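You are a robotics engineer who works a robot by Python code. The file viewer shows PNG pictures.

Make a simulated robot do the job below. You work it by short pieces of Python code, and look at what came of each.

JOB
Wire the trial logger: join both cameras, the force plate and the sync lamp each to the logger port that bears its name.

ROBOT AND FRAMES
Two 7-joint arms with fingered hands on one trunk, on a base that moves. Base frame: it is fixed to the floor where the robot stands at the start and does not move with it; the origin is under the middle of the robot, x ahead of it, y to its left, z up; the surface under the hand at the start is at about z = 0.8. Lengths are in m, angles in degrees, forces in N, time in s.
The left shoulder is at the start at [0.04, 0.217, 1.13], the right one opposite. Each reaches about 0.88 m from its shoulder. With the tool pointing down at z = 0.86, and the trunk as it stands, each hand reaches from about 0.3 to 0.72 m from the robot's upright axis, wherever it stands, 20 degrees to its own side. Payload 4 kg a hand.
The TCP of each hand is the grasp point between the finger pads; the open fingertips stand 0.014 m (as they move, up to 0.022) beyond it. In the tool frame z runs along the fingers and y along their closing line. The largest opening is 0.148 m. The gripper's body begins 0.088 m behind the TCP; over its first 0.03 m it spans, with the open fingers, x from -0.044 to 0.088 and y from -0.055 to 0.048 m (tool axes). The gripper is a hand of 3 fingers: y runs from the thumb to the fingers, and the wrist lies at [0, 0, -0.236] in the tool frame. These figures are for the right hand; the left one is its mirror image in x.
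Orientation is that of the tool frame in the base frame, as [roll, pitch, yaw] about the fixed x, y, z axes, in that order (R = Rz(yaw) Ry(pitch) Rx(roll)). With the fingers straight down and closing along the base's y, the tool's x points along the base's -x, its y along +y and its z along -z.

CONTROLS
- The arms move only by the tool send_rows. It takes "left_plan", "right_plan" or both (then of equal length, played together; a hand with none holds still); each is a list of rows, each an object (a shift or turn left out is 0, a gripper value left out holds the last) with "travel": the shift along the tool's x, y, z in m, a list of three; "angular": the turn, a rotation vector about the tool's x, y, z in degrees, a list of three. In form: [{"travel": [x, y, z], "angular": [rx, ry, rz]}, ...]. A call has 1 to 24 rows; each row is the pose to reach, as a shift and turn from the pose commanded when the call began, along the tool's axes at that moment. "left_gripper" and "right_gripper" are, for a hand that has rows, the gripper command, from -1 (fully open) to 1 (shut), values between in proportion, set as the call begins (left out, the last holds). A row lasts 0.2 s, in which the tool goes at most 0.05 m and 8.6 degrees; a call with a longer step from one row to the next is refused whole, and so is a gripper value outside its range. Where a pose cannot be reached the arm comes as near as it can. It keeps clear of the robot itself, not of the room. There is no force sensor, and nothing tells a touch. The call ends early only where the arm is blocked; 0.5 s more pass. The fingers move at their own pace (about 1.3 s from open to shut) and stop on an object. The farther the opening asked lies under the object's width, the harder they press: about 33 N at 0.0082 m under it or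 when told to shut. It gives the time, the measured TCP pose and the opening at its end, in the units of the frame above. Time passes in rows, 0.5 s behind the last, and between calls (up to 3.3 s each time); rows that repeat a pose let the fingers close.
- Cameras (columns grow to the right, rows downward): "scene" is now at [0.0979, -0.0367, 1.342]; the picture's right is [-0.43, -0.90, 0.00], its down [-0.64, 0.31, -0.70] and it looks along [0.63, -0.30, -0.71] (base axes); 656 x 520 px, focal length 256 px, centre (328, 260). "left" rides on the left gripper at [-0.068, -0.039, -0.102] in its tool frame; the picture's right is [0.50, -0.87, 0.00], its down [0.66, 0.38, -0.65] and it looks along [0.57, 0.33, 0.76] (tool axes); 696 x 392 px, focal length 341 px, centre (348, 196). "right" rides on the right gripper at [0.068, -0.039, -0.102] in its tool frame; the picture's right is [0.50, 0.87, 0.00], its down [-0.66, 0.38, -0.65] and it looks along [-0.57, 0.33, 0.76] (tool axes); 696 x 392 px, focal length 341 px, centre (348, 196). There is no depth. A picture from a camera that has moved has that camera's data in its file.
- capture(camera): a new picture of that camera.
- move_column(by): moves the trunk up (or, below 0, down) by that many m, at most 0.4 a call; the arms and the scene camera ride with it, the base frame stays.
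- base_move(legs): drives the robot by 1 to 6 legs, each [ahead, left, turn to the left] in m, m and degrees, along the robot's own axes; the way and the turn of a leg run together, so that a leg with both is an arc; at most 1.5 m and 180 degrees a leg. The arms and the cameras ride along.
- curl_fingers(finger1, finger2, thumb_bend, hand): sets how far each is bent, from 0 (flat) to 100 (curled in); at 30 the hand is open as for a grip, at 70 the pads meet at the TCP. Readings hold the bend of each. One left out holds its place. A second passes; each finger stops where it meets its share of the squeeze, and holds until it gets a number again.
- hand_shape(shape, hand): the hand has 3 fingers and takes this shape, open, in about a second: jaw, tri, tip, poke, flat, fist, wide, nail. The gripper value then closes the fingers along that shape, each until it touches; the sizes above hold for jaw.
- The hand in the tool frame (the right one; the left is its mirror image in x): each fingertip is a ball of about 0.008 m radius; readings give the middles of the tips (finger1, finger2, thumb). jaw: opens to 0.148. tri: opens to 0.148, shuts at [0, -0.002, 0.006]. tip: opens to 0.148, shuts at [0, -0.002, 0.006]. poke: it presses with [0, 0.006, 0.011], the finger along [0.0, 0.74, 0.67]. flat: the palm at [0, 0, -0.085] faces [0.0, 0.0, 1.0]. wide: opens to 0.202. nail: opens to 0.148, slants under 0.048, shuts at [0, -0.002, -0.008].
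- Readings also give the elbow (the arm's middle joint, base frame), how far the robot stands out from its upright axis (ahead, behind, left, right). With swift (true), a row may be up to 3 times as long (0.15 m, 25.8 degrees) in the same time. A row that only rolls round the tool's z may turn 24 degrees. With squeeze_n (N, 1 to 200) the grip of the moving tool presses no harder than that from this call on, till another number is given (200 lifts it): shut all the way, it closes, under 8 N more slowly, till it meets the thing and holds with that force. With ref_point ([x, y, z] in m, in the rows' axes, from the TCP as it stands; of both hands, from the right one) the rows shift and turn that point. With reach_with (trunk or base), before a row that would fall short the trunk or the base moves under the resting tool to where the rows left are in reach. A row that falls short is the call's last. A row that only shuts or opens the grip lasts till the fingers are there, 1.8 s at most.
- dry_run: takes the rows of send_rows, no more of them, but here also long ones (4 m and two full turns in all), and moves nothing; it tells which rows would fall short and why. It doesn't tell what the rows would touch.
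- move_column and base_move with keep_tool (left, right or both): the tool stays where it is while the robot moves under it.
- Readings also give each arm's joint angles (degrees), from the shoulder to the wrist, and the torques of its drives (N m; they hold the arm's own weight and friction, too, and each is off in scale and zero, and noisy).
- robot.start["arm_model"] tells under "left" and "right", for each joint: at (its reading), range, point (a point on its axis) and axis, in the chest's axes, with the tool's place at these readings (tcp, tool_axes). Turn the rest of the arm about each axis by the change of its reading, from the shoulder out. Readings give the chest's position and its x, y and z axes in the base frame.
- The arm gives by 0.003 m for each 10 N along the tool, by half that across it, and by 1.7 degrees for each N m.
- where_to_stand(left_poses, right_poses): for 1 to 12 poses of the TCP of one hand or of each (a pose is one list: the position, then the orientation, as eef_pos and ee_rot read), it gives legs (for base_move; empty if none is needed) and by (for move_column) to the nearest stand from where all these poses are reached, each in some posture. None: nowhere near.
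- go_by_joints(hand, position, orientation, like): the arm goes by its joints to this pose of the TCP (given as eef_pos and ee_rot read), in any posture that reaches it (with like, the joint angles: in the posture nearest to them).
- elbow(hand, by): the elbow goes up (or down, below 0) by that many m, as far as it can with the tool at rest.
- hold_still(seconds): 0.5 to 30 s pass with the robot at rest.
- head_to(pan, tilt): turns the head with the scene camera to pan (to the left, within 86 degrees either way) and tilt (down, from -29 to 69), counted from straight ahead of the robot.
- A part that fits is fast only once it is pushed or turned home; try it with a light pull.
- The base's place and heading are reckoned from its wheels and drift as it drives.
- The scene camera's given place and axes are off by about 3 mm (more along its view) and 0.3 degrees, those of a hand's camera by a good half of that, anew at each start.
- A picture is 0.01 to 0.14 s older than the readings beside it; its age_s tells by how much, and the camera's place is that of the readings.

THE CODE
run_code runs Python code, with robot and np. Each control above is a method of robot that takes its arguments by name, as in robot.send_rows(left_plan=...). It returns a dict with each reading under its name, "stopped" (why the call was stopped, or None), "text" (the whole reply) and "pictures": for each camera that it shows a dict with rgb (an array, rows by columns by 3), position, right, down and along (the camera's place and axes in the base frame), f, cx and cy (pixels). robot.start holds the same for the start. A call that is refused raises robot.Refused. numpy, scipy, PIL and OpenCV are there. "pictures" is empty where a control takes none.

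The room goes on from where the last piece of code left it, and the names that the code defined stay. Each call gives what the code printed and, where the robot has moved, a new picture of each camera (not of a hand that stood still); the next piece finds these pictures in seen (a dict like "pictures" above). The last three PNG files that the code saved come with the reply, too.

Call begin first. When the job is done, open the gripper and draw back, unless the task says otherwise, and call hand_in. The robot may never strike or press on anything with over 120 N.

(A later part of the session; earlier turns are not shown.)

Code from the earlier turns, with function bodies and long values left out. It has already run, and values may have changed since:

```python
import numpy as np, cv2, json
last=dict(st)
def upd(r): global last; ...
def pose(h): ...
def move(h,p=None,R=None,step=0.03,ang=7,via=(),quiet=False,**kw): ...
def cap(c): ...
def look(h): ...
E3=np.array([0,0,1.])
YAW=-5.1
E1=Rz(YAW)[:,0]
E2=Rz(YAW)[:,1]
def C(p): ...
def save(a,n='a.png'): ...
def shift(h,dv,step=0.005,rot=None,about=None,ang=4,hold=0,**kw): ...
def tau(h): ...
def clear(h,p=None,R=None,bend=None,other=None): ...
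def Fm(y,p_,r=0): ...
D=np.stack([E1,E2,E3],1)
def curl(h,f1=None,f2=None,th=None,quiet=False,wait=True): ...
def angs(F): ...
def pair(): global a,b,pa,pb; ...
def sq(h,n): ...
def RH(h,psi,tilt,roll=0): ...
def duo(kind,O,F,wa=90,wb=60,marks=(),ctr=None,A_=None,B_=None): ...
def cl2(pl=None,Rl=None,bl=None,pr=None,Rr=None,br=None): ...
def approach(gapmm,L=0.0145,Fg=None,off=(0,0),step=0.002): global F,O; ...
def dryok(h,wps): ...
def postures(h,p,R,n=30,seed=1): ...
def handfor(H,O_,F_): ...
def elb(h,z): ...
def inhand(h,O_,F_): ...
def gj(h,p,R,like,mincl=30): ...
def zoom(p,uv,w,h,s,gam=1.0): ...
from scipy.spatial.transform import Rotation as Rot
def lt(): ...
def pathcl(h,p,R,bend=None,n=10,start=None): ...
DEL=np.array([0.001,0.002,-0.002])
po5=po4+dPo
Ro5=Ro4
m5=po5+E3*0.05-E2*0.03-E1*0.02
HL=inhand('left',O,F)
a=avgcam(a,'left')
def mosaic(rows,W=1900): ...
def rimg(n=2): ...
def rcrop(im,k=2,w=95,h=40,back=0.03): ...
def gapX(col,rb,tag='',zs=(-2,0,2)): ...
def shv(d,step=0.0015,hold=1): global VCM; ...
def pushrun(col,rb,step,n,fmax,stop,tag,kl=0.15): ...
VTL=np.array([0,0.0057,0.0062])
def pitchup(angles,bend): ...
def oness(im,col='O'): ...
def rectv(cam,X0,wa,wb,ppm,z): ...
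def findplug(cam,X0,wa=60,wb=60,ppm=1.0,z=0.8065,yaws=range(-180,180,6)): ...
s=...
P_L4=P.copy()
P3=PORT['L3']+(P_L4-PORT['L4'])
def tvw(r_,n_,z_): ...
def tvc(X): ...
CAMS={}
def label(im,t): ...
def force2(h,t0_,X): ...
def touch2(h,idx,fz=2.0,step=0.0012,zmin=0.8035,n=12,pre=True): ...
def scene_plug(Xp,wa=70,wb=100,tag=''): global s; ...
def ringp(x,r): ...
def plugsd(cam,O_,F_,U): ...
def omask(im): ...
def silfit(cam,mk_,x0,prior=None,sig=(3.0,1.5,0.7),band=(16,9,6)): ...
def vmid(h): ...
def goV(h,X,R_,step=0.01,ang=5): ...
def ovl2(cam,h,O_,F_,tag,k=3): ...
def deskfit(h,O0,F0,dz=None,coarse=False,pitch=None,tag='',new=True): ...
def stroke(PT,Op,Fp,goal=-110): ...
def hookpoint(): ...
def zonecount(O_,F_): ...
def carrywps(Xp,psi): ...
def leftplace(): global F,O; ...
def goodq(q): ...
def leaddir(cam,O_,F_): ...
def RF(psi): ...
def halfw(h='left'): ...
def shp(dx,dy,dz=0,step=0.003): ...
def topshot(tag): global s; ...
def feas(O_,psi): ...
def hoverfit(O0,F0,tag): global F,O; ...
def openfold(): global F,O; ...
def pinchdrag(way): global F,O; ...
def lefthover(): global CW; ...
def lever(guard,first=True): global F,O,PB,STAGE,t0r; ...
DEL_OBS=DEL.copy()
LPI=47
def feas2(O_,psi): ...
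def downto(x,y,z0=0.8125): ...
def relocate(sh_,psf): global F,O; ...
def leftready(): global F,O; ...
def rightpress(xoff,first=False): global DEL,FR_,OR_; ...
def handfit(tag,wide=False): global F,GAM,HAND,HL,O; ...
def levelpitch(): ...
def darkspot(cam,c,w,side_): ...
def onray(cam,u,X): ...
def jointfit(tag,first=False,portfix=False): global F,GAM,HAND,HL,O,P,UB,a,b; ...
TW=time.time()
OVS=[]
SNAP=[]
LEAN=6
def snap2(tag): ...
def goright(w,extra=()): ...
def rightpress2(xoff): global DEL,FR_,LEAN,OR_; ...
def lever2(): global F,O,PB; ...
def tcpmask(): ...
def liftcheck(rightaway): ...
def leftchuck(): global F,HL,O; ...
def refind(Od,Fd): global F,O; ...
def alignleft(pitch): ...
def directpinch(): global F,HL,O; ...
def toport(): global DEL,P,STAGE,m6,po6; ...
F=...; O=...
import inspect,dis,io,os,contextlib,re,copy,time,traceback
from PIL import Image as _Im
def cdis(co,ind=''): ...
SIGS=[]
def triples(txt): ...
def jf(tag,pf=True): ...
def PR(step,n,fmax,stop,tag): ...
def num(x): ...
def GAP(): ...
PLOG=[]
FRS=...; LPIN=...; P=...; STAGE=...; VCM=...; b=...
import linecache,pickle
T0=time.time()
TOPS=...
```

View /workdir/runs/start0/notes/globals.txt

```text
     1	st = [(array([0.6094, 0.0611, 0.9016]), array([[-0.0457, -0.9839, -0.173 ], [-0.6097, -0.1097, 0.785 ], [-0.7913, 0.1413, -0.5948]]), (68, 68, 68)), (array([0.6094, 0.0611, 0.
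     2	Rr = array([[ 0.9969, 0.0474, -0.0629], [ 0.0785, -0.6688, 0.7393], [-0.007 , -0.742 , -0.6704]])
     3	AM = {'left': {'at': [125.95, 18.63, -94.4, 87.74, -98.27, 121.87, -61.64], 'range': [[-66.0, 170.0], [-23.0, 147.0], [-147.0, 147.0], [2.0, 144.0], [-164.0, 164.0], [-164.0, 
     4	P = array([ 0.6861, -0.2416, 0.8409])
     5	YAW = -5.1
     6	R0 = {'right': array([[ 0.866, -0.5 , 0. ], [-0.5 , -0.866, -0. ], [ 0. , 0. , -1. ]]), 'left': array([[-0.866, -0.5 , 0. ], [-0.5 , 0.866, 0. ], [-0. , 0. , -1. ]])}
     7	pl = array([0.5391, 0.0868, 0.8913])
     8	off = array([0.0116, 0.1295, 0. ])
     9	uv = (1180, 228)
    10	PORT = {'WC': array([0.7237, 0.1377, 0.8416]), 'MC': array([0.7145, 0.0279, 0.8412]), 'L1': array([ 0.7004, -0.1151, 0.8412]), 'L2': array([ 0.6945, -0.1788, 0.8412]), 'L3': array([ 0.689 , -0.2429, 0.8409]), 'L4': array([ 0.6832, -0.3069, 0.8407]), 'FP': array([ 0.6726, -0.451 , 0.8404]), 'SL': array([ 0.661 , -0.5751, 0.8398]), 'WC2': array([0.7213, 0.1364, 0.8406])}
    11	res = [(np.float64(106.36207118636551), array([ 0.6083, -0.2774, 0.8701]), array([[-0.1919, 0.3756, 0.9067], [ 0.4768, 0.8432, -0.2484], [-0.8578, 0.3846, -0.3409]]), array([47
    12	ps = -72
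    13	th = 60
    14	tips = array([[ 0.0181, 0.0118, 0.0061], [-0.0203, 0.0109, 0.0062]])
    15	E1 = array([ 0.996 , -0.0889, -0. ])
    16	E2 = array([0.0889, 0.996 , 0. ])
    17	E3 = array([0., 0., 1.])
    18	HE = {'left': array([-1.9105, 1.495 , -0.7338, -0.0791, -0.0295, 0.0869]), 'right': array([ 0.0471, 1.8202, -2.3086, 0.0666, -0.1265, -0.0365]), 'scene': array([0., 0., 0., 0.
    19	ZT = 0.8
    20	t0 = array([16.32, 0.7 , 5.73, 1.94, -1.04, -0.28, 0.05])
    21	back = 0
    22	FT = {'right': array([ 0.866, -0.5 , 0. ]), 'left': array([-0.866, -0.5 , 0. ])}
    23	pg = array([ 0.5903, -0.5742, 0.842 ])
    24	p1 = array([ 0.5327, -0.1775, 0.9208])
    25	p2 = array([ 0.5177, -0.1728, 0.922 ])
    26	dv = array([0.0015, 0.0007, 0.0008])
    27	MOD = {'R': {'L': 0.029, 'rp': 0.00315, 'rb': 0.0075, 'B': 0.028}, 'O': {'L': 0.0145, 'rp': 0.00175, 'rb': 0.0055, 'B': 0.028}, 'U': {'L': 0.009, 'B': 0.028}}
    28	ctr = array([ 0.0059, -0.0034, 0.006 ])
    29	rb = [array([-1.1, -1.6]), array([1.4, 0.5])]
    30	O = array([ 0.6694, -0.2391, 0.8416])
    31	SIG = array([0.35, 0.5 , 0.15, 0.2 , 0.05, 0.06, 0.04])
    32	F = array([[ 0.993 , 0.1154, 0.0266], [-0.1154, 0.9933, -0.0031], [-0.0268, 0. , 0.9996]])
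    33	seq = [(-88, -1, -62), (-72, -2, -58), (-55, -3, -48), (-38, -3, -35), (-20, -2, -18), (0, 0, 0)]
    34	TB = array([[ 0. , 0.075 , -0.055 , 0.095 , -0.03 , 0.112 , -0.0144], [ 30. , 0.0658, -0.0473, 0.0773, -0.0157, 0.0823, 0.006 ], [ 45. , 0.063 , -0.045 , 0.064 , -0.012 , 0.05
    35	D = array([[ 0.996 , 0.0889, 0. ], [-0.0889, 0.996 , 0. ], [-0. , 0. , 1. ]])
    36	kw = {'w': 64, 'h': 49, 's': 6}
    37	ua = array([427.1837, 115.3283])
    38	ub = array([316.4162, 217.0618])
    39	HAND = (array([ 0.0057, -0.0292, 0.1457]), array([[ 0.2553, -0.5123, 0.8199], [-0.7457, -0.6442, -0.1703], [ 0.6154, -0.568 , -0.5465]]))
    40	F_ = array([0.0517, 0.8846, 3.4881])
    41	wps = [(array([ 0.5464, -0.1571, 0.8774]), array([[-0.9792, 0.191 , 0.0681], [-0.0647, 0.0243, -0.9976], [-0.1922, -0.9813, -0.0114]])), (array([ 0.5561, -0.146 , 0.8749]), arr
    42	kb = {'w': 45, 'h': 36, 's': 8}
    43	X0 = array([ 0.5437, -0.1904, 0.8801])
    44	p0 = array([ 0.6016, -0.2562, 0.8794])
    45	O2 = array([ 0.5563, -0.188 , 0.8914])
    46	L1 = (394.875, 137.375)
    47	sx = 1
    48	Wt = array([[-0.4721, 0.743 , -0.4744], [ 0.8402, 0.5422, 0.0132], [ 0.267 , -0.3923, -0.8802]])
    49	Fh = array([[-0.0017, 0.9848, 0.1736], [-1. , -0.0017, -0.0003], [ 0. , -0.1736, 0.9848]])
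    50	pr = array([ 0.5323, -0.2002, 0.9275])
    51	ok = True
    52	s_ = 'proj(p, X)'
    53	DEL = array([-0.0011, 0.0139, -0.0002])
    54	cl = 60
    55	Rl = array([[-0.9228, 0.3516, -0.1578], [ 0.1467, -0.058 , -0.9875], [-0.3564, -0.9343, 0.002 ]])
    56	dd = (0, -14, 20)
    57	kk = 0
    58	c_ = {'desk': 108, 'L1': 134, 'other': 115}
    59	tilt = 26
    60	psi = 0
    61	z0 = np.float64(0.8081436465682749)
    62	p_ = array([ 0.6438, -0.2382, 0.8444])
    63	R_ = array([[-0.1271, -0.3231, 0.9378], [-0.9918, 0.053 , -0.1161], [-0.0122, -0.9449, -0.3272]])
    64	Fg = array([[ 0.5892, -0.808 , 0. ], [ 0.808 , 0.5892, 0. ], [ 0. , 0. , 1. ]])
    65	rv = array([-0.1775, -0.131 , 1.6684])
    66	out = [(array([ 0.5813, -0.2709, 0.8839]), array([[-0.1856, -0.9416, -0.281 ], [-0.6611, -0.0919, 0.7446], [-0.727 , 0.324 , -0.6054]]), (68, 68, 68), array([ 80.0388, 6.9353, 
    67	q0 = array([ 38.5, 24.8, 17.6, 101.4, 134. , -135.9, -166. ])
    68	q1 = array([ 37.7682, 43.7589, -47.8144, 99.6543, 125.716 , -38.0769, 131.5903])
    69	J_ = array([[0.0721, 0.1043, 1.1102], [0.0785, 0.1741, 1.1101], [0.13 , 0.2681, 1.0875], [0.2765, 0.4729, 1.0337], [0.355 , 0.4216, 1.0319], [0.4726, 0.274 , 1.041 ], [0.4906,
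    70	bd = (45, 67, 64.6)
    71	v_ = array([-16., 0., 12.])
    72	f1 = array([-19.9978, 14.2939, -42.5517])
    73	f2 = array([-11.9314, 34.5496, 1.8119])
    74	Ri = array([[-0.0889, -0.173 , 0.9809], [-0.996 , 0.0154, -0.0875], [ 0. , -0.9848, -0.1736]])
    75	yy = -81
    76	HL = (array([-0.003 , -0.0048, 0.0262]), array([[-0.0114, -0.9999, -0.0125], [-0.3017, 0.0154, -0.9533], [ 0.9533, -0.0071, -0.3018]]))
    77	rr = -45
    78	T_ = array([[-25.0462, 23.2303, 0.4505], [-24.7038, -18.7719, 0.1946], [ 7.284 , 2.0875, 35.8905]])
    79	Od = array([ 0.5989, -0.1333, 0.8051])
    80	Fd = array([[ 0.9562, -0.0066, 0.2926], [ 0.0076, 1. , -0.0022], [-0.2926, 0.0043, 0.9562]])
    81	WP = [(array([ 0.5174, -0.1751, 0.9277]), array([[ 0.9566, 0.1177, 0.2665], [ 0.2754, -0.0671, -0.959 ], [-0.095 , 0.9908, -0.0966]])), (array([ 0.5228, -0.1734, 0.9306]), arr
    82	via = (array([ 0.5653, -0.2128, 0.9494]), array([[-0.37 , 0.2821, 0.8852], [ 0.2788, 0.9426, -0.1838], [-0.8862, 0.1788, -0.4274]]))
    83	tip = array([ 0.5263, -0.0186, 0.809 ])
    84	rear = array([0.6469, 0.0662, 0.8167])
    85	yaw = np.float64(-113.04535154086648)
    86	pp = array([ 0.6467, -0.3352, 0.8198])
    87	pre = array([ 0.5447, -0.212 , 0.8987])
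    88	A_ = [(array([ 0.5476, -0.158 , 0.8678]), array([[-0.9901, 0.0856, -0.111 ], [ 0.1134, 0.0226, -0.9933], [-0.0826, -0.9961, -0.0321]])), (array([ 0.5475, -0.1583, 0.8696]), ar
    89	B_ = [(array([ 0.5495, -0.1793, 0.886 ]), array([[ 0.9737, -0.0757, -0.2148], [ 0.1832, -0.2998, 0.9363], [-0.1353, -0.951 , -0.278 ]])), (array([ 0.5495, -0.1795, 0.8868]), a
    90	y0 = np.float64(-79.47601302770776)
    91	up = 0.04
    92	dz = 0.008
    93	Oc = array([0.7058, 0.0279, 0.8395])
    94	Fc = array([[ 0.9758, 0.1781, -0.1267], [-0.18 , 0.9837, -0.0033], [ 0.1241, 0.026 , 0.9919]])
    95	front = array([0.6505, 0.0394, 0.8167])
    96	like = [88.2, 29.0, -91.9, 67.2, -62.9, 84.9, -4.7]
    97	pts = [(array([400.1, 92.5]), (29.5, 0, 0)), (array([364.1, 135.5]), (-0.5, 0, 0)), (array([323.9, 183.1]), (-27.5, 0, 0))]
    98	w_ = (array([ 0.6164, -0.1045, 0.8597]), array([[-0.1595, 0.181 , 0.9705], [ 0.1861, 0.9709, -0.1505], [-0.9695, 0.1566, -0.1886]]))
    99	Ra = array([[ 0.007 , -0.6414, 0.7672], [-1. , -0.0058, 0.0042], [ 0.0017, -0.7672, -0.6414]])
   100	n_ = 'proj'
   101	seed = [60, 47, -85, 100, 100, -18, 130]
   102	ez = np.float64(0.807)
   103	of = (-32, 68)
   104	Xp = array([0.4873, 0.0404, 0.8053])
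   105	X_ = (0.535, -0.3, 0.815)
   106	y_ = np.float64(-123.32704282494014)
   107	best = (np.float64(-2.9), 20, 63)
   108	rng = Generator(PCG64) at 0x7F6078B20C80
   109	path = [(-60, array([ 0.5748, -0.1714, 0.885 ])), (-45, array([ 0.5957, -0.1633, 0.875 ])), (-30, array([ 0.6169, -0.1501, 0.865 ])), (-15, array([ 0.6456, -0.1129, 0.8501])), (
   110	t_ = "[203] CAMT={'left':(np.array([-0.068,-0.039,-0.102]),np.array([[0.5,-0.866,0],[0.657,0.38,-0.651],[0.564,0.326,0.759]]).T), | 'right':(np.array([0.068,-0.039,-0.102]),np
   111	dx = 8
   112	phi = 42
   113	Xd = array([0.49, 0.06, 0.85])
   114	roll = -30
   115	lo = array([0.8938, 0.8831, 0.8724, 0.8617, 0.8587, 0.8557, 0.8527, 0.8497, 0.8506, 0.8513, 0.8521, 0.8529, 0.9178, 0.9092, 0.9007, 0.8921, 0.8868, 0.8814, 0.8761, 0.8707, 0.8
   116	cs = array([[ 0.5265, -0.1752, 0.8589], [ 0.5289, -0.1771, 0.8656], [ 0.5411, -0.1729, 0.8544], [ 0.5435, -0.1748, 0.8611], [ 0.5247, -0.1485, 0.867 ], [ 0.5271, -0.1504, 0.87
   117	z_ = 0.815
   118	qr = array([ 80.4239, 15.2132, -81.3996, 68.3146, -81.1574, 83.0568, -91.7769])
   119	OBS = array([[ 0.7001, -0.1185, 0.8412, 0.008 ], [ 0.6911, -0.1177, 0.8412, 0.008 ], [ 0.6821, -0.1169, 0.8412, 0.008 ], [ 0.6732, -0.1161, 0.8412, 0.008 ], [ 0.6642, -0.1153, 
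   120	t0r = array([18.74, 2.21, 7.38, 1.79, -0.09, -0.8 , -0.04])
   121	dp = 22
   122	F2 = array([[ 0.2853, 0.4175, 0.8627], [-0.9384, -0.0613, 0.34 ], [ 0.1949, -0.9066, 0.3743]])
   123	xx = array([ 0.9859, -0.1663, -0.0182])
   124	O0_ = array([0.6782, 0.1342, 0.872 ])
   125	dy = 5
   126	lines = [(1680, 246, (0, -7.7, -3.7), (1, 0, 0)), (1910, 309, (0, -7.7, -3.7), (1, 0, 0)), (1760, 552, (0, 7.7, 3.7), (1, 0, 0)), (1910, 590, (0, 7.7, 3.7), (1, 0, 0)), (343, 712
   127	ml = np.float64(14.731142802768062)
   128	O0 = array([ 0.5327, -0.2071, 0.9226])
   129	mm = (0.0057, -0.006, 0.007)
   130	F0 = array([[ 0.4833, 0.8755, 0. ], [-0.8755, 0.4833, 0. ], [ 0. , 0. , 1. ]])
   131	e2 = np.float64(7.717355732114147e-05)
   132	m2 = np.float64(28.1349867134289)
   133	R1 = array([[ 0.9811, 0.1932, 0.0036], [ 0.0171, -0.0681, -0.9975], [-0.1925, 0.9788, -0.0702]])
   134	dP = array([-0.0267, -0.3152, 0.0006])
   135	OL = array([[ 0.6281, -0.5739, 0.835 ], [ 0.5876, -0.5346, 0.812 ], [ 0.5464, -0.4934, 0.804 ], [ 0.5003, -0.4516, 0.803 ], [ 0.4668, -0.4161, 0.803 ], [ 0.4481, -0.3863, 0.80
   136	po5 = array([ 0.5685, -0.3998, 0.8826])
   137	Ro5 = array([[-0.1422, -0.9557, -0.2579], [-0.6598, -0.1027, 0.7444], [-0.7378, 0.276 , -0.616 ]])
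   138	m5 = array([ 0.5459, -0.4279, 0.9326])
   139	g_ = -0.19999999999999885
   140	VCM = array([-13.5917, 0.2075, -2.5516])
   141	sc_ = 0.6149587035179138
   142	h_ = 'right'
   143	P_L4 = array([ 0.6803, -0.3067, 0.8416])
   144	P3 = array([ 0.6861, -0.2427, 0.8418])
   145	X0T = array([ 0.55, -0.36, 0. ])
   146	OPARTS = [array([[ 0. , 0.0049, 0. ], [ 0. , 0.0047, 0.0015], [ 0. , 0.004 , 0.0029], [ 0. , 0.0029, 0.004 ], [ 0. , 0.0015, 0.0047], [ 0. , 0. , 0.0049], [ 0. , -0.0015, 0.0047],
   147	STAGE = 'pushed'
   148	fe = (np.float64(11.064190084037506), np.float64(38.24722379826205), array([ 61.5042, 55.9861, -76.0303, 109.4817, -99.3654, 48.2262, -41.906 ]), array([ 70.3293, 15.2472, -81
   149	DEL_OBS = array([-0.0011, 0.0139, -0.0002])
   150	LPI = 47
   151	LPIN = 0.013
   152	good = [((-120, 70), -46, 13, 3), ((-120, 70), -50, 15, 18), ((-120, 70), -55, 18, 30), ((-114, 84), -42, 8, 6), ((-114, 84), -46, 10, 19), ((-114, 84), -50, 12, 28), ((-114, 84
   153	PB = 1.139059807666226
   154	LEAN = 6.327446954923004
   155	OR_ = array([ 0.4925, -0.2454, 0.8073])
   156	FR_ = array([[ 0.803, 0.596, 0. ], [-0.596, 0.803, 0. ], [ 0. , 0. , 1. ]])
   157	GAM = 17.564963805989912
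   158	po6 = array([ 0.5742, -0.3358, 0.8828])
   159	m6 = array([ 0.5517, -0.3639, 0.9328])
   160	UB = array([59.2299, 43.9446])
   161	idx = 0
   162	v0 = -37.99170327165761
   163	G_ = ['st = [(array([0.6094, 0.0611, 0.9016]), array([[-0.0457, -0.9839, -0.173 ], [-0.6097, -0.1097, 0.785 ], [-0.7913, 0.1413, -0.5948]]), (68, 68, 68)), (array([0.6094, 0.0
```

View /workdir/runs/start0/fail_frames.png

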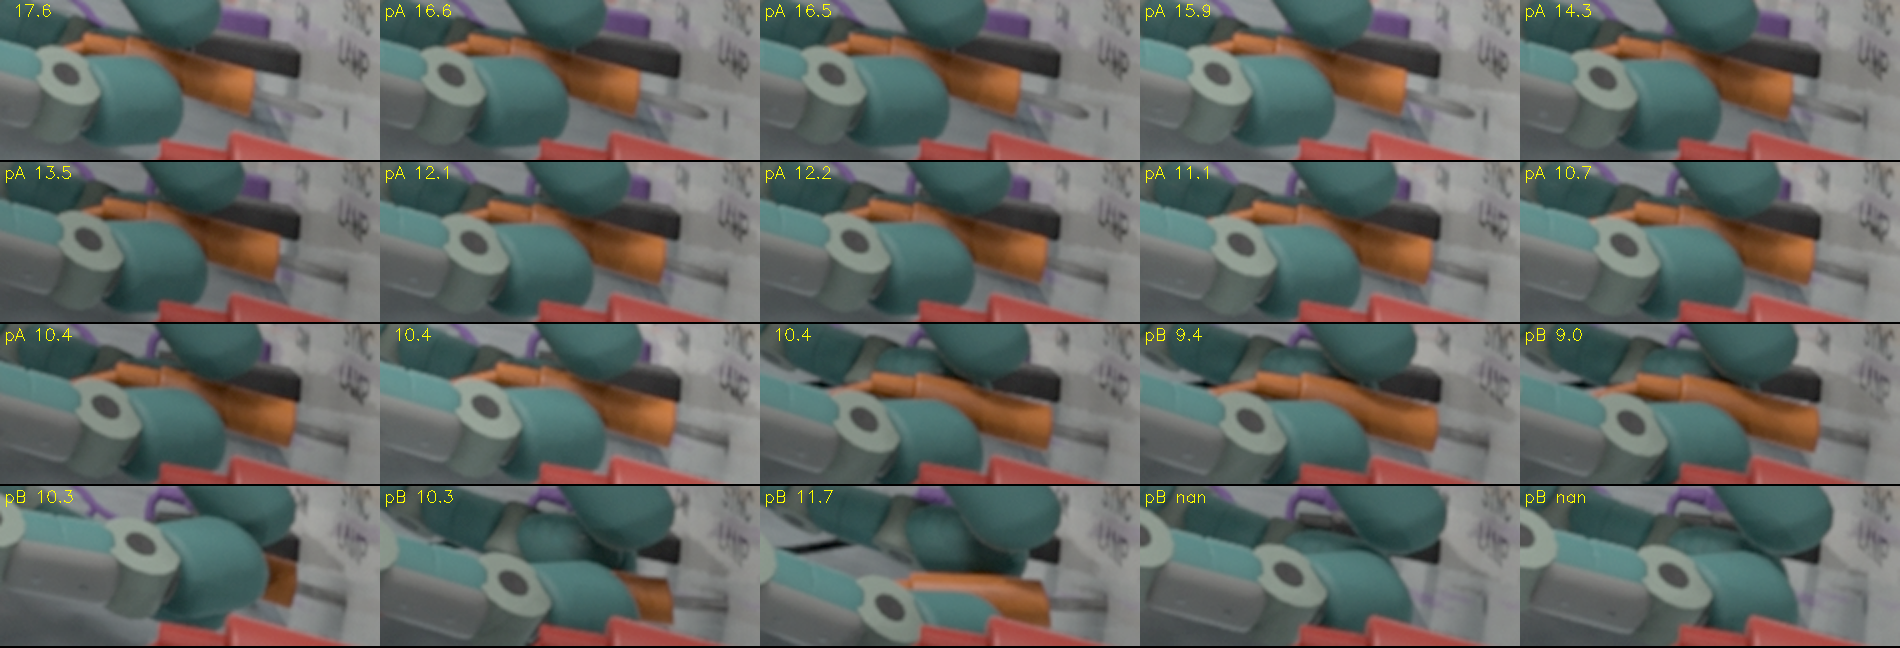

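View /workdir/runs/start0/notes/p995.txt

```text
     1	TW=time.time();TOPS=[];OVS=[];SNAP=[];LEAN=6
     2	def snap2(tag): SNAP.append(label(zoom(cap('left'),(356,144),52,58,3,gam=0.75),tag+' w%.1f'%halfw()))
     3	def goright(w,extra=()):
     4	    st=None;cs=[]
     5	    for x in w: cs.append(min(pathcl('right',*x,start=st).values()));st=x
     6	    if min(cs)>3 and dryok('right',list(w)+list(extra)): move('right',*w[-1],via=w[:-1],step=0.025,ang=8,quiet=True);return
     7	    print('  right path',cs);hi=w[-2] if len(w)>1 else w[-1]
     8	    ps_=sorted([t for t in postures('right',hi[0],hi[1]) if t[2][2]>0.97],key=lambda t:-t[1]+0.1*np.abs(t[0]-np.array(last['right_joint angles'])).max())
     9	    assert any(gj('right',hi[0],hi[1],t[0],mincl=12) for t in ps_[:3]);assert min(pathcl('right',*w[-1]).values())>0 and dryok('right',[w[-1]]+list(extra))
    10	    move('right',*w[-1],step=0.015,quiet=True)
    11	def rightpress2(xoff):
    12	    global DEL,OR_,FR_,LEAN
    13	    psi=angs(F)[0];e1=Fm(psi,0)[:,0];far=pose('right')[1][2,2]>-0.95
    14	    if far:
    15	        curl('right',58,58,None,quiet=True);curl('right',None,None,0,quiet=True);upd(robot.hold_still(seconds=1.5))
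    16	        th=np.array(last['right_fingertips'])[2]*1e3;LEAN=float(np.clip(np.degrees((5-th[2]-5.5)/(2-th[1])),2,7));print('  thumb',np.round(th),'lean %.1f'%LEAN)
    17	    curl('right',61,61,None,quiet=True)
    18	    Rr=RH('right',psi,90+LEAN);cv_=np.mean(last['right_fingertips'][:2],0);X=np.r_[O[:2],0.8063]+e1*0.034+E3*0.03
    19	    w=([(np.array([0.50,-0.46,1.0]),RH('right',40,75))] if far else [])+([(X+e1*0.012-E2*0.04+E3*0.09-Rr@cv_,Rr)] if vmid('right')[2]>0.87 else [])+[(X-Rr@cv_,Rr)]
    20	    goright(w,[(X-e1*0.03-E3*0.03-Rr@cv_,Rr)])
    21	    OR_,FR_,q=deskfit('right',O,F,coarse=True,tag='high');assert q[0]>0.6 and q[2]>200
    22	    d=OR_+e1*0.026-vmid('right');d[2]=0;shift('right',d,step=0.005);shift('right',[0,0,0.8135-vmid('right')[2]],step=0.005)
    23	    touch2('right',[0,1],fz=2.4,step=0.0013,zmin=0.802);shift('right',[0,0,0.0008])
    24	    OR_,FR_,q=deskfit('right',OR_,FR_,dz=0.0027,tag='down');assert q[0]>0.6 and q[2]>200
    25	    p_,R_=pose('right');rel_=p_-OR_+E3*0.011;DEL=O-OR_
    26	    shift('right',E3*0.011,step=0.004);sq('right',12);curl('right',68,68,None,quiet=True);curl('right',72.5,72.5,None)
    27	    d=e1*xoff*1e-3+E3*0.0118-rel_-R_@np.mean(last['right_fingertips'][:2],0);p_,R_=pose('right')
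    28	    c=cl2(pr=p_+d,Rr=R_),cl2(pr=p_+d-E3*0.009,Rr=R_);print('  DEL',np.round(DEL*1e3,1),[(float(t[0]),t[1],t[2]) for t in c])
    29	    if min(c[0][0],c[1][0])<-6: shp(-3,0)
    30	    shift('right',d,step=0.003);snap2('over pin')
    31	    r_=touch2('right',[0,1],fz=2.6,step=0.0014,zmin=0.802,n=11);snap2('press');return r_
    32	def lever2():
    33	    global O,F,PB
    34	    for att,xo in enumerate((9.7,8.0)):
    35	        if att:
    36	            shift('right',E3*0.014+Fm(angs(F)[0],0)[:,0]*0.014,step=0.003);O,F,q=deskfit('left',O,Fm(angs(F)[0],0),dz=0.0031,coarse=True,tag='again')
    37	        _,Fb_,q=deskfit('left',O,F,dz=0.0031,pitch=0,tag='base',new=False);PB=float(np.clip(angs(Fb_)[1],-3,3));OVS.pop()
    38	        t0r,fz_=rightpress2(xo);O,F,q=deskfit('left',O,F,dz=0.0031,pitch=-8,tag='press')
    39	        if angs(F)[1]-PB>-11:
    40	            sq('right',20);curl('right',75.5,75.5,None);shift('right',[0,0,-0.0012]);snap2('press2');O,F,q=deskfit('left',O,F,dz=0.0031,pitch=-8,tag='press2')
    41	        if angs(F)[1]-PB<-7.5: return True
    42	    shift('right',E3*0.014+Fm(angs(F)[0],0)[:,0]*0.016,step=0.003);shift('right',-E2*0.07-E1*0.01+E3*0.07,step=0.015);F=Fm(angs(F)[0],0);return False
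    43	def tcpmask():
    44	    m=omask(cap('left')['rgb'])[0]>0.5;return m[105:195,305:400]
    45	def liftcheck(rightaway):
    46	    shift('left',[0,0,0.013],step=0.0015,hold=5);snap2('lift');m1=tcpmask();H0=HL;ok=handfit('lift',True);lt()
    47	    if rightaway: shift('right',-E2*0.07-E1*0.01+E3*0.07,step=0.015)
    48	    shift('left',[0,0,0.016],step=0.003,hold=8);snap2('lift2');m2=tcpmask();iou=(m1&m2).sum()/max(1,(m1|m2).sum());print('  iou %.2f'%iou,m2.sum())
    49	    ok=handfit('lift2',True)
    50	    return ('good' if ok else 'odd') if (iou>0.45 and m2.sum()>250) or (ok and iou>0.3) else 'lost'
    51	def leftchuck():
    52	    global O,F,HL
    53	    Fh=Fm(angs(F)[0],0);dpsi=angs(F)[0]-(np.degrees(np.arctan2(pose('left')[1][1,2],pose('left')[1][0,2]))-YAW)
    54	    d=O-F[:,0]*0.0235-vmid('left')-Fh[:,0]*0.002;d[2]=0;shift('left',d,step=0.002,rot=[0,0,float(np.clip(dpsi,-10,10))],about=vmid('left'),ang=2)
    55	    curl('left',65.2,65.2,None,quiet=True);O,F,q=deskfit('left',O,F,dz=0.0044,pitch=angs(F)[1],tag='near')
    56	    d=(O-F[:,0]*0.0235-vmid('left'))@Fh*1e3;shp(np.clip(d[0]-0.7,-2.5,2.5),np.clip(d[1],-2,2),0,0.0015)
    57	    curl('left',65.9,65.9,None,quiet=True);touch2('left',[0,1],fz=2.4,step=0.0009,n=7,pre=False);snap2('down')
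    58	    sq('left',8);curl('left',67.4,67.4,None,quiet=True);snap2('67.4');curl('left',68.4,68.4,None,quiet=True);upd(robot.hold_still(seconds=2));snap2('68.4')
    59	    shift('right',[0,0,0.0009]);shift('left',[0,0,0.0035],step=0.0015,rot=-9*Fh[:,1],about=vmid('left'),ang=1.5,hold=3);snap2('raised')
    60	    F=Fm(angs(F)[0],-24);O=vmid('left')+F[:,2]*0.005+F[:,0]*0.023;HL=inhand('left',O,F);handfit('cradle',True)
    61	    curl('left',None,None,67,quiet=True);curl('left',None,None,68.4,quiet=True);lt();snap2('thumb')
    62	    shift('right',E3*0.007+Fh[:,0]*0.004,step=0.002);shift('right',E3*0.008+Fh[:,0]*0.015,step=0.004);snap2('let go')
    63	    return liftcheck(True)
    64	def refind(Od,Fd):
    65	    global O,F
    66	    curl('left',62,62,58,quiet=True);goV('left',np.r_[Od[:2],0.8063]-Fd[:,0]*0.02+E3*0.022,RH('left',angs(Fd)[0],LPI),step=0.005)
    67	    O,F,q=deskfit('left',Od,Fd,coarse=True,tag='refind');assert q[0]>0.75 and q[2]>280
    68	    th=leaddir(CAMS['left'],O,F);print('   at',np.round(tvc(O)),'lead',th);curl('left',63,63,None,quiet=True)
    69	def alignleft(pitch):
    70	    R_=RH('left',angs(F)[0],pitch);rv=Rot.from_matrix(R_@pose('left')[1].T).as_rotvec(degrees=True)
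    71	    if np.linalg.norm(rv)>2.5: shift('left',[0,0,0],rot=rv,about=vmid('left'),ang=3)
    72	def directpinch():
    73	    global O,F,HL
    74	    shp(0,0,4);alignleft(44);curl('left',64.4,64.4,63,quiet=True);O,F,q=deskfit('left',O,F,coarse=True,tag='direct')
    75	    downto(-20,0);shift('left',[0,0,-0.0006]);sq('left',9);curl('left',69.2,69.2,None,quiet=True);snap2('pinch')
    76	    touch2('left',[0,1],fz=9,step=0.0008,n=6,pre=False,zmin=0.802);snap2('seated')
    77	    O=vmid('left')+F[:,0]*0.018-E3*0.0015;HL=inhand('left',O,F);shift('left',[0,0,0.003],step=0.001)
    78	    r_=liftcheck(False)
    79	    if r_!='lost': curl('left',None,None,66,quiet=True)
    80	    return r_
    81	def toport():
    82	    global P,DEL,po6,m6,STAGE
    83	    P=P3.copy();po6=po5+(P3-P_L4);m6=m5+(P3-P_L4);DEL=DEL_OBS.copy()
    84	    curl('right',60,60,67,quiet=True);curl('right',68,68,None,quiet=True);p_,R_=pose('right')
    85	    goright([(p_+E3*0.06-E2*0.03,R_),(m6+E3*0.05-E1*0.015,Ro5),(m6,Ro5)],[(po6,Ro5)])
    86	    O1=O.copy();ps=angs(F)[0]
    87	    for k in range(4):
    88	        pg=levelpitch();p1=min(-4,GAM-22)
    89	        X,ypr=[(np.r_[O1[:2],0.856],(ps,p1)),(np.r_[(O1[:2]+(P-E1*0.06)[:2])/2,0.864],(ps/2,p1)),(P-E1*0.040+E3*0.024,(0,pg-3)),(P-E1*0.030-E3*LPIN*np.sin(np.radians(pg)),(0,pg))][k]
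    90	        p_,R_=handfor(HL,X,Fm(*ypr));c=pathcl('left',p_,R_);assert min(c.values())>1,c
    91	        if not dryok('left',[(p_,R_)]):
    92	            if k==0: continue
    93	            elb('left',1.16);assert dryok('left',[(p_,R_)])
    94	        move('left',p_,R_,step=0.004,ang=2.5,quiet=True);assert handfit('carry%d'%k) or handfit('carry%d again'%k,True)
    95	    STAGE='at port';print('left q',last['left_joint angles'],'cl',float(cl2(pr=po6,Rr=Ro5)[0]),clear('right',po6,Ro5))
    96	    assert cl2(pr=po6,Rr=Ro5)[0]>2 and dryok('right',[(po6,Ro5)]);move('right',po6,Ro5,step=0.01,quiet=True)
    97	    ok,tip=jointfit('far',True);STAGE='observed';assert ok and np.abs(tip[1:]).max()<12
    98	    approach(7.5,L=LPIN,Fg=Fm(0,levelpitch()));ok,tip=jointfit('7mm');assert ok and np.abs(tip[1:]).max()<4
    99	    approach(3.5,L=LPIN,Fg=Fm(0,levelpitch()));ok,tip=jointfit('3mm',portfix=True)
   100	STAGE='start';RES='lost'
   101	try:
   102	    curl('left',None,None,65.3,quiet=True);shp(-2,-2.7,0,0.0015)
   103	    O,F,q=deskfit('left',O,F,dz=0.0031,coarse=True,tag='start');Od_,Fd_=O.copy(),F.copy()
   104	    for att_ in range(3):
   105	        if time.time()-TW>330: break
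   106	        if att_: refind(Od_,Fd_);Od_,Fd_=O.copy(),F.copy()
   107	        if att_==1: alignleft(LPI);curl('left',None,None,65.3,quiet=True);downto(-30,0);O,F,q=deskfit('left',O,F,dz=0.0031,tag='down')
   108	        if att_<2 and lever2(): STAGE='tilted';RES=leftchuck();MODE='chuck'
   109	        else: RES=directpinch();MODE='pinch'
   110	        print(MODE,RES,'t',round(time.time()-TW));STAGE=RES
   111	        if RES!='lost': break
   112	    if RES=='good' and time.time()-TW<400: toport()
   113	except Exception: print(traceback.format_exc()[-450:])
   114	try:
   115	    topshot('end');sn=SNAP[-24:];save(mosaic([sn[k:k+6] for k in range(0,24,6)]+[TOPS[-1:]]),'t.png')
   116	    o_=OVS if len(OVS)<=20 else OVS[:6]+OVS[-14:];save(mosaic([o_[k:k+5] for k in range(0,20,5)]),'o.png')
   117	    if STAGE=='observed': duo('O',O,F,wa=48,wb=48,marks=[P],ctr=P-E1*0.012)
   118	    else:
   119	        pair();save(np.hstack([ovl2(a,'left',O,F,'left',6),zoom(b,(400,170),79,70,6,gam=0.7)]),'a.png')
   120	except Exception: print(traceback.format_exc()[-400:])
   121	print(STAGE,last['right_bend'],last['right_joint angles'],last['left_bend'],last['left_joint angles'],'wall',round(time.time()-TW),time.gmtime()[3:5])
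```

View /workdir/runs/start0/notes/p993.txt

```text
     1	TW=time.time();TOPS=[];OVS=[]
     2	def goodq(q): return q[0]>0.7 and q[1]<0.22 and q[2]>280
     3	def leaddir(cam,O_,F_):
     4	    T=O_-F_[:,0]*0.038;im,X=rectv(cam,T,50,50,1.0,0.8045);m=omask(im)[0]>0.5;L=(X-T)@Fm(angs(F_)[0],0)*1e3;x,y=L[...,0],L[...,1];r=np.hypot(x,y)
     5	    k=m&(r>14)&(r<42)&~((x>0)&(np.abs(y)<10.5))
     6	    if k.sum()<25: return None
     7	    th=np.degrees(np.arctan2(y[k],x[k]));cand=np.arange(-180,180,4.0)
     8	    c=cand[int(np.argmax([(np.abs((th-c+180)%360-180)<10).sum() for c in cand]))];d=(th-c+180)%360-180
     9	    return round(float((c+d[np.abs(d)<14].mean()+180)%360-180))
    10	def RF(psi): return RH('left',psi+180,76)
    11	def halfw(h='left'): T=np.array(last[h+'_fingertips']);return float(np.linalg.norm(T[0]-T[1])*500)
    12	def shp(dx,dy,dz=0,step=0.003): return shift('left',Fm(angs(F)[0],0)@np.array([dx,dy,dz],float)*1e-3,step=step)
    13	def topshot(tag):
    14	    global s
    15	    s=cap('scene');TOPS.append(label(rectv(s,tvw(-60,40,0),175,315,1.0,0.803)[0],tag))
    16	def feas(O_,psi):
    17	    F_=Fm(psi,0);R1=RH('left',psi,42);W=(O_-F_[:,0]*0.027-R1@np.array([0,0.012,0.006]),R1)
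    18	    w=carrywps(O_,psi)[::-1]+[W];q=np.array([92,32,-110,118,45,-92,-45.]);ml=999
    19	    for A,B in zip(w[:-1],w[1:]):
    20	        for k in(0.34,0.67,1):
    21	            q,e,m=ik('left',*lerp(*A,*B,k),q);ml=min(ml,m if e<0.03 else -99)
    22	    qr,e,m=ik('right',O_+F_[:,0]*0.02+E3*0.01,RC('right',psi+180,50),np.array([73,16,-81,61,-83,82,-101.]))
    23	    return ml,(min(m,qr[3]-14) if e<0.03 else -99),q,qr
    24	def hoverfit(O0,F0,tag):
    25	    global O,F
    26	    goV('left',np.r_[O0[:2],0.8063]-F0[:,0]*0.008+E3*0.024,RF(angs(F0)[0]),step=0.008)
    27	    O,F,q=deskfit('left',O0,F0,coarse=True,tag=tag);assert q[0]>0.7 and q[2]>280
    28	    th=leaddir(CAMS['left'],O,F);print('   at',np.round(tvc(O)),'lead',th);return th
    29	def downto(x,y):
    30	    d=O+F[:,0]*x*1e-3+F[:,1]*y*1e-3-vmid('left');d[2]=0;shift('left',d,step=0.005)
    31	    shift('left',[0,0,0.8125-vmid('left')[2]],step=0.004);touch2('left',[0,1],step=0.0013,zmin=0.8025);shift('left',[0,0,0.001])
    32	def openfold():
    33	    global O,F
    34	    th=hoverfit(O,F,'start')
    35	    for k,dist in enumerate((46,26,16)):
    36	        if th is not None and abs(th)>=46: break
    37	        if k==0: downto(27,-8+halfw());shp(-7,-3);shp(-11,0.5)
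    38	        else: downto(10,-12.5+halfw());dist+=3
    39	        shp(-3,dist);shp(1,-5);shp(0,0,20,0.005)
    40	        th=hoverfit(O+F[:,1]*(dist-6)*1e-3,Fm(angs(F)[0]+14,0),'push%d'%k)
    41	    assert th is not None and abs(th)>=38
    42	def pinchdrag(way):
    43	    global O,F
    44	    way=list(way)
    45	    for att in range(3):
    46	        curl('left',64.3,64.3,None,quiet=True);goV('left',O-F[:,0]*0.007+E3*0.013,RF(angs(F)[0]),step=0.005)
    47	        O,F,q=deskfit('left',O,F,tag='over');assert q[0]>0.7
    48	        downto(-7.5,0.5);sq('left',8);curl('left',69.5,69.5,None,quiet=True);print('  pinch w %.1f'%halfw())
    49	        Vc=tvc(O-F[:,0]*0.010);pc=angs(F)[0]
    50	        while way and halfw()>9.3:
    51	            r_,n_,ps=way[0]
    52	            if len(way)>1 and r_<Vc[0]-25: way.pop(0);continue
    53	            d=np.array([r_,n_])-Vc;shift('left',(-E2*d[0]-E1*d[1])*1e-3,step=0.005,rot=[0,0,ps-pc],about=vmid('left'),ang=4);Vc=np.array([r_,n_],float);pc=ps
    54	            print('  drag',way[0],'w %.1f'%halfw())
    55	            if halfw()>9.3: way.pop(0)
    56	        F=Fm(pc,0);O=np.r_[vmid('left')[:2],0.8063]+F[:,0]*0.010
    57	        if not way:
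    58	            cam=C(look('left'));th=leaddir(cam,O,F);OVS.append(ovl2(cam,'left',O,F,'dragged %s'%th));print('  lead',th)
    59	            if th is not None and abs(th)<142:
    60	                for dp in(14,8,0):
    61	                    p2=pc+(dp if th<0 else -dp);F2=Fm(p2,0);O2=O-F[:,0]*0.038+F2[:,0]*0.058;fe=feas(O2,p2)
    62	                    if min(fe[:2])>4:
    63	                        d=(O2-F2[:,0]*0.01)-(O-F[:,0]*0.01);d[2]=0;shift('left',d,step=0.004,rot=[0,0,p2-pc],about=vmid('left'),ang=3);O,F=O2,F2;print('  adjusted',p2);break
    64	        curl('left',63,63,None,quiet=True);shp(0,0,22,0.005)
    65	        if not way: return hoverfit(O,F,'laid')
    66	        hoverfit(O-F[:,0]*0.02,F,'lost')
    67	    raise RuntimeError('drag failed')
    68	def lefthover():
    69	    global CW
    70	    psi_=angs(F)[0];CW=carrywps(O,psi_);R_=RH('left',psi_,42);W0=(O-F[:,0]*0.027+E3*0.045-R_@np.array([0,0.012,0.006]),R_)
    71	    up=np.r_[O[:2],0.92];w=[(up,RH('left',70,68)),(up+E1*0.04,RH('left',15,42)),CW[0]]
    72	    shift('left',E3*0.05,step=0.015);curl('left',61.5,61.5,58,quiet=True)
    73	    assert dryok('left',w);move('left',*w[2],via=w[:2],step=0.03,ang=8,quiet=True);topshot('hover')
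    74	    ok_=dryok('left',[W0,(W0[0]-E3*0.044,R_)])
    75	    if not ok_: elb('left',1.17);ok_=dryok('left',[W0,(W0[0]-E3*0.044,R_)])
    76	    if ok_: move('left',*W0,step=0.015,ang=5,quiet=True)
    77	    else:
    78	        ps_=sorted([t for t in postures('left',W0[0]+E3*0.06,R_) if t[2][2]>0.97],key=lambda t:-t[1]);assert gj('left',W0[0]+E3*0.06,R_,ps_[0][0],mincl=20)
    79	        move('left',*W0,step=0.015,quiet=True)
    80	    print('left q',last['left_joint angles'],last['left_elbow'],'way back ok',dryok('left',CW))
    81	def lever(guard,first=True):
    82	    global O,F,PB,t0r,STAGE
    83	    _,Fb_,q=deskfit('left',O,F,dz=0.0031,pitch=0,tag='base',new=False);PB=angs(Fb_)[1]
    84	    for att,xo in enumerate((8.0,6.5)):
    85	        if time.time()-TW>guard: return False
    86	        if att:
    87	            shift('right',E3*0.012+F[:,0]*0.004,step=0.003);O,F,q=deskfit('left',O,F,dz=0.0031,tag='again')
    88	        t0r,fz_=rightpress(xo,first=first and att==0)
    89	        O,F,q=deskfit('left',O,F,dz=0.0031,pitch=-8,tag='press');STAGE='pressed'
    90	        if angs(F)[1]-PB>-11:
    91	            sq('right',20);curl('right',76,76,None)
    92	            if force2('right',t0r,vmid('right'))[2]<3.5: shift('right',[0,0,-0.0012])
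    93	            O,F,q=deskfit('left',O,F,dz=0.0031,pitch=-8,tag='press2')
    94	        if angs(F)[1]-PB<-8: return True
    95	        F=Fm(angs(F)[0],0)
    96	    return False
    97	STAGE='start'
    98	try:
    99	    s=cap('scene');PZ=zoom(s,(322,252),94,20,10,gam=0.8)
   100	    res_=[]
   101	    for sh_ in((-140,48),(-128,60)):
   102	        for ps in(-48,-56,-64,-72):
   103	            fe=feas(tvw(*sh_,0.8063),ps);res_.append((min(fe[0],fe[1],18)-0.15*abs(ps+56),sh_,ps,round(fe[0]),round(fe[1])))
   104	    print([r_[1:] for r_ in res_]);_,sh_,psf,_,_=max(res_,key=lambda t:t[0]);print('choose',sh_,psf)
   105	    Vf=tvc(tvw(*sh_,0)-Fm(psf,0)[:,0]*0.010);Vg=tvc(tvw(*sh_,0)-Fm(psf,0)[:,0]*0.045)
   106	    O,F=tvw(-303.5,138,0.8063)+LOFF,Fm(-76,0)
   107	    curl('left',61.5,61.5,52,quiet=True)
   108	    R_=RF(-76);p_=O+E3*0.075-R_@np.array([0,0.012,0.006]);assert min(pathcl('left',p_,R_).values())>20 and dryok('left',[(p_,R_),(p_-E3*0.072,R_)])
   109	    move('left',p_,R_,step=0.03,ang=8,quiet=True)
   110	    openfold();STAGE='fold open';topshot('fold');print('t',round(time.time()-TW))
   111	    th_=pinchdrag([(-305,60,-50),(-265,60,-85),(-220,66,-90),(round(Vg[0]),round(Vg[1]),psf-10),(round(Vf[0]),round(Vf[1]),psf)]);STAGE='laid';print('t',round(time.time()-TW))
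   112	    assert -85<angs(F)[0]<-30
   113	    lefthover();STAGE='hover'
   114	    assert th_ is None or abs(th_)>=112
   115	    leftplace();STAGE='left down';print('t',round(time.time()-TW))
   116	    print('lever',lever(400))
   117	except Exception: print(traceback.format_exc()[-600:])
   118	try:
   119	    topshot('end');save(mosaic([[PZ],TOPS[-3:]]),'t.png')
   120	    if OVS:
   121	        o_=OVS[-16:];save(mosaic([o_[:4],o_[4:8],o_[8:12],o_[12:]]),'o.png')
   122	        pair();save(np.hstack([ovl2(a,'left',O,F,'left',6),zoom(b,proj(b,O-F[:,0]*0.013),79,70,6,gam=0.7)]),'a.png');tp()
   123	except Exception: print(traceback.format_exc()[-400:])
   124	print(STAGE,last['right_bend'],last['right_joint angles'],last['left_joint angles'],'wall',round(time.time()-TW),time.gmtime()[3:5])
```

View /workdir/runs/start0/notes/p991.txt

```text
     1	import traceback,linecache,re
     2	TW=time.time()
     3	def mosaic(rows,W=1900):
     4	    out=[]
     5	    for r_ in rows:
     6	        if not len(r_): continue
     7	        H=max(i.shape[0] for i in r_)
     8	        im=np.hstack([np.pad(i,((0,H-i.shape[0]),(0,0),(0,0))) for i in r_])
     9	        if im.shape[1]>W: im=cv2.resize(im,(W,int(H*W/im.shape[1])),interpolation=cv2.INTER_AREA)
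    10	        out.append(np.pad(im,((0,2),(0,W-im.shape[1]),(0,0))))
    11	    return np.vstack(out)
    12	try:
    13	    fn_=rfit.__code__.co_filename
    14	    cells=[(k,''.join(v[2])) for k,v in list(linecache.cache.items()) if len(v)==4 and re.sub(r'\d+','',k)==re.sub(r'\d+','',fn_)]
    15	    cells.sort(key=lambda c:[int(x) for x in re.findall(r'\d+',c[0])])
    16	    i0_=next(i for i,c in enumerate(cells) if 'def ondesk' in c[1]);i1_=next(i for i,c in enumerate(cells) if 'def orth' in c[1])
    17	    LN=[]
    18	    for i in range(max(0,i0_-2),i1_+1):
    19	        ls=[];indef=False
    20	        for l in cells[i][1].split('\n'):
    21	            if l.startswith('def '): indef=True;continue
    22	            if indef and l.startswith(' '): continue
    23	            indef=False
    24	            if l.strip() and not l.startswith('save('): ls.append(l.strip())
    25	        t_='[%d] '%i+' | '.join(ls);LN+=[t_[k:k+205] for k in range(0,len(t_),205)]
    26	    print('own pieces',len(cells),i0_,i1_,len(LN));LN=LN[-150:];nn=(len(LN)+1)//2
    27	    for j in range(2):
    28	        im=np.full((nn*19+10,1900,3),255,np.uint8)
    29	        for k,l in enumerate(LN[j*nn:(j+1)*nn]): cv2.putText(im,l,(3,16+19*k),0,0.5,(0,0,0),1,cv2.LINE_AA)
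    30	        save(im,'h%d.png'%j)
    31	except Exception: print(traceback.format_exc()[-300:])
    32	def cmx(s_,col):
    33	    s_=s_.astype(np.float32);R_,G_,B_=s_[...,0],s_[...,1],s_[...,2]
    34	    d=R_-B_;h=(G_-B_)/np.maximum(d,1);m=np.clip((d/np.maximum(R_,40)-0.1)/0.4,0,1)
    35	    return m*(h<0.24) if col=='R' else m*((h>=0.24)&(h<0.68))
    36	def sampb(im,X):
    37	    U=(proj(b,X)-0.5).astype(np.float32)
    38	    return cv2.remap(im,U[:,0][None].copy(),U[:,1][None].copy(),cv2.INTER_LINEAR)[0]
    39	def rimg(n=2): return np.mean([cap('right')['rgb'].astype(np.float32) for _ in range(n)],0)
    40	def rcrop(im,k=2,w=95,h=40,back=0.03):
    41	    r_=dict(b);r_['rgb']=np.clip(im,0,255).astype(np.uint8)
    42	    return np.ascontiguousarray(zoom(r_,proj(b,P-E1*back),w,h,k,gam=0.7)[::-1,::-1])
    43	FRS=[];LFS=[];BIG=[]
    44	def gapX(col,rb,tag='',zs=(-2,0,2)):
    45	    im=rimg(1);gs=np.arange(1.5,-45,-0.1);vals=[]
    46	    for z_ in zs:
    47	        ab=cmx(sampb(im,P+np.outer(gs,E1)*1e-3-E2*rb*1e-3+E3*z_*1e-3),col)>0.5
    48	        k=next((k for k in range(len(ab)-22) if ab[k:k+22].all()),None)
    49	        if k is not None: vals.append(-gs[k])
    50	    g=float(np.median(vals)) if vals else float('nan')
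    51	    fr=rcrop(im);cv2.putText(fr,'%s %.1f'%(tag,g),(4,16),0,0.55,(255,255,0),1);FRS.append(fr)
    52	    return g
    53	def tailz(xmm,col,wmin,wmax):
    54	    zs=np.arange(-24,20,0.2);ab=np.r_[0,cmx(sampb(rimg(),P+E1*xmm*1e-3+np.outer(zs,E3)*1e-3),col)>0.5,0].astype(int)
    55	    st,en=np.where(np.diff(ab)==1)[0],np.where(np.diff(ab)==-1)[0]
    56	    c=[((zs[i]+zs[j-1])/2,(j-i)*0.2) for i,j in zip(st,en) if wmin<(j-i)*0.2<wmax]
    57	    return min(c,key=lambda t:abs(t[0]))[0] if c else None
    58	def lsnap(): LFS.append(zoom(cap('left'),(352,140),118,100,2,gam=0.8))
    59	def shv(d,step=0.0015,hold=1):
    60	    global VCM
    61	    d=np.array(d,float);r=shift('left',D@d*1e-3,step=step,hold=hold);VCM=VCM+d;return r
    62	def pushrun(col,rb,step,n,fmax,stop,tag,kl=0.15):
    63	    lat_=np.zeros(2);out=[]
    64	    for i in range(n):
    65	        r=shv(np.r_[step,lat_]);F_=force('left',t0);g=gapX(col,rb,tag)
    66	        out.append('(%.0f g%.1f F%.0f,%.0f,%.0f)'%(VCM[0],g,*F_))
    67	        lat_=np.clip(kl*np.sign(F_[1:])*np.maximum(np.abs(F_[1:])-1.5,0),-0.5,0.5)
    68	        if r.get('stopped') or -F_[0]>fmax or np.linalg.norm(F_[1:])>10 or stop(g,-F_[0]): break
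    69	    print(tag,' '.join(out),np.round(VCM,1));lt();lsnap();return g,-F_[0]
    70	VTL=np.array([0,0.0057,0.0062])
    71	def pitchup(angles,bend):
    72	    p_,R_=pose('left');c=p_+R_@VTL
    73	    for an in angles:
    74	        Q=Rot.from_rotvec(-np.radians(an)*E2).as_matrix();pf,Rf=c+Q@(p_-c),Q@R_
    75	        if cl2(pf,Rf,bend)[0]>6 and clear('left',pf,Rf,bend)['desk']>8 and dryok('left',[(pf,Rf)]):
    76	            shift('left',[0,0,0],step=0.004,rot=-an*E2,about=c,ang=2.5,hold=1);print('pitched by',an);return an
    77	    return 0
    78	REDOK=False
    79	try:
    80	    rfit([(553,263),(1215,303)],[(507,316,25.9),(1238,272,29,0.8)],lines=[(1400,316),(1800,422),(235,625)],L=0.029,ka=0.6,wd=0.3)
    81	    p_,R_=pose('left');VCM=(p_+R_@VTL-P)@D*1e3
    82	    tip_=(O+F[:,0]*0.029-P)@D*1e3;assert np.abs(tip_[1:]).max()<3.5
    83	    shv([0,-tip_[1],-tip_[2]])
    84	    x0_=VCM[0];g0_=gapX('R',7,'start');assert 26<g0_<33,g0_
    85	    t0=tau('left')
    86	    g_,f_=pushrun('R',7,1.3,16,10.5,lambda g,f: not(g>11) or VCM[0]-x0_>18 or (VCM[0]-x0_)-(g0_-g)>6.5 or (g0_-g<2 and f>7),'pinch')
    87	    if g_>19.5 and g0_-g_>3.5 and VCM[0]-x0_<17:
    88	        sq('left',25);curl('left',68.6,68.6,65.3,quiet=True)
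    89	        g_,f_=pushrun('R',7,1.2,10,17,lambda g,f: not(g>14) or VCM[0]-x0_>19.5 or (VCM[0]-x0_)-(g0_-g)>10,'pinch2')
    90	    assert g_<=22,'too shallow to let go'
    91	    shv([-float(np.clip(0.25*f_,0.5,3)),0,0]);curl('left',62,62,None,quiet=True)
    92	    g1_=gapX('R',7,'free');assert abs(g1_-g_)<3,g1_
    93	    shv([-(g1_+39)-VCM[0],0,0],step=0.004)
    94	    pitchup((25,18,10),(62,62,64))
    95	    zt_=tailz(-(g1_+17),'R',10,19);print('tail z',zt_);zt_=float(np.clip(-1 if zt_ is None else zt_*(g1_+28)/(g1_+17),-6,2))
    96	    shv([0,-VCM[1],zt_-1.5-VCM[2]])
    97	    sq('left',25);curl('left',68.2,68.2,65.5,quiet=True);lsnap()
    98	    g1_=gapX('R',7,'vee');assert g1_<24,g1_
    99	    t0=tau('left')
   100	    g_,f_=pushrun('R',7,1.5,36,24,lambda g,f: VCM[0]>-20.5 or (g<1.2 and f>15),'vee')
   101	    shv([-11,0,0],step=0.002);g_=gapX('R',7,'rest');print('gap at rest',g_)
   102	    curl('left',60,60,60,quiet=True);shv([-12,0,3],step=0.004);shv([-10,0,42],step=0.008)
   103	    g_=gapX('R',7,'clear')
   104	    if 1.3<g_<24:
   105	        grip('left',1.0,n=8,squeeze_n=33)
   106	        shv([-(g_+60)-VCM[0],-VCM[1],0],step=0.006);shv([0,0,-4.5-VCM[2]],step=0.005)
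   107	        t0=tau('left')
   108	        g_,f_=pushrun('R',7,1.5,36,25,lambda g,f: VCM[0]>-36 or (g<1.2 and f>15),'knob')
   109	        shv([-20,0,2],step=0.004);shv([-8,0,42],step=0.008);g_=gapX('R',7,'clear')
   110	    BIG.append(rcrop(rimg(3),k=5,w=64,h=45,back=0.02));print('final gap',g_)
   111	    REDOK=bool(g_<1.6)
   112	except Exception: print(traceback.format_exc()[-500:]);BIG.append(rcrop(rimg(3),k=4,w=80,h=55,back=0.03));lsnap()
   113	def oness(im,col='O'):
   114	    im=im.astype(np.float32);R_,G_,B_=im[...,0],im[...,1],im[...,2]
   115	    h=(G_-B_+4)/np.maximum(R_-B_+15,1);m=np.clip((R_-B_+5)/(0.78*np.maximum(R_,60)),0,1)*(R_-B_>12)
   116	    return (m*((h>0.22)&(h<0.66)) if col=='O' else m*(h<=0.22)).astype(np.float32)
   117	def rectv(cam,X0,wa,wb,ppm,z):
   118	    ii,jj=np.mgrid[0:int(2*wa*ppm),0:int(2*wb*ppm)]
   119	    X=np.r_[X0[:2],z]+((wa-(ii+.5)/ppm)[...,None]*E1+(wb-(jj+.5)/ppm)[...,None]*E2)*1e-3
   120	    U=(proj(cam,X.reshape(-1,3))-0.5).reshape(ii.shape+(2,)).astype(np.float32)
   121	    return cv2.remap(cam['rgb'],U[...,0].copy(),U[...,1].copy(),cv2.INTER_CUBIC),X
   122	def findplug(cam,X0,wa=60,wb=60,ppm=1.0,z=0.8065,yaws=range(-180,180,6)):
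   123	    im,X=rectv(cam,X0,wa,wb,ppm,z);m=oness(im);k=int(34*ppm);ii,jj=np.mgrid[-k:k+1,-k:k+1];e1=-ii/ppm;e2=-jj/ppm;best=(-9,)
   124	    for y in yaws:
   125	        c,s_=np.cos(np.radians(y)),np.sin(np.radians(y));x=e1*c+e2*s_-14;l=np.abs(-e1*s_+e2*c)
   126	        K=1.0*((x>-28)&(x<0)&(l<5.2))+0.7*((x>-38)&(x<=-28)&(l<2.5))-0.5*((x>-28)&(x<0)&(l>8.5)&(l<12))-1.0*((x>3)&(x<16)&(l<5))
   127	        S=cv2.filter2D(m,-1,(K/(28*10.4*ppm*ppm)).astype(np.float32),borderType=cv2.BORDER_CONSTANT);i,j=np.unravel_index(S.argmax(),S.shape)
   128	        if S[i,j]>best[0]: best=(float(S[i,j]),X[i,j],y)
   129	    F_=Fm(best[2],0);return best[1]+F_[:,0]*0.014,F_,best[0]
   130	SCN=[]
   131	try:
   132	    if REDOK:
   133	        shift('left',-E1*0.02+E3*0.09+E2*0.11,step=0.02)
   134	        move('right',m5,Ro5,step=0.015,quiet=True);shift('right',E3*0.07-E1*0.02-E2*0.04,step=0.02)
   135	        r=upd(robot.base_move(legs=[[0,0.064,0]]));print(r.get('stopped'),last['robot x, y, heading'])
   136	    s=cap('scene');s['rgb']=np.mean([cap('scene')['rgb'].astype(np.float32) for _ in range(3)],0).astype(np.uint8)
   137	    Os_,Fs_,sc_=findplug(s,np.array([0.53,-0.40]),95,230);print('orange',np.round(Os_,3),np.round(angs(Fs_)),round(sc_,2))
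   138	    SCN.append(topview(s,np.array([0.55,-0.36,0.8]),0.26,0.17,2.4,z=0.803,tick=50,marks=[Os_]+[PORT[n] for n in('L2','L3','L4','FP','SL')]))
   139	    print('TB',np.round(TB[:,0]).tolist(),np.round(TB[:,3:]*1e3).astype(int).tolist())
   140	    for nm,h_,R_,X_ in(('hook0','left',RH('left',105,110),(0.48,-0.42,0.84)),('hook1','left',RH('left',105,110),(0.47,-0.23,0.84)),('pick','left',RH('left',-70,42),(0.525,-0.27,0.815)),('press','right',RC('right',110,48),(0.535,-0.30,0.815))):
   141	        print(nm,[(np.round(q_).astype(int).tolist(),round(float(e_[2]),2)) for q_,m_,e_ in postures(h_,np.array(X_),R_,n=14) if m_>4 and e_[2]>0.93][:3])
   142	except Exception: print(traceback.format_exc()[-500:])
   143	sel=[FRS[i] for i in np.unique(np.linspace(0,len(FRS)-1,min(15,len(FRS))).astype(int))] if FRS else []
   144	save(mosaic([sel[:5],sel[5:10],sel[10:],LFS[-4:],SCN+BIG]),'a.png')
   145	print('REDOK',REDOK,pose('left')[0],last['left_joint angles'],pose('right')[0],last['right_joint angles'],'wall',round(time.time()-TW),time.gmtime()[3:5])
```

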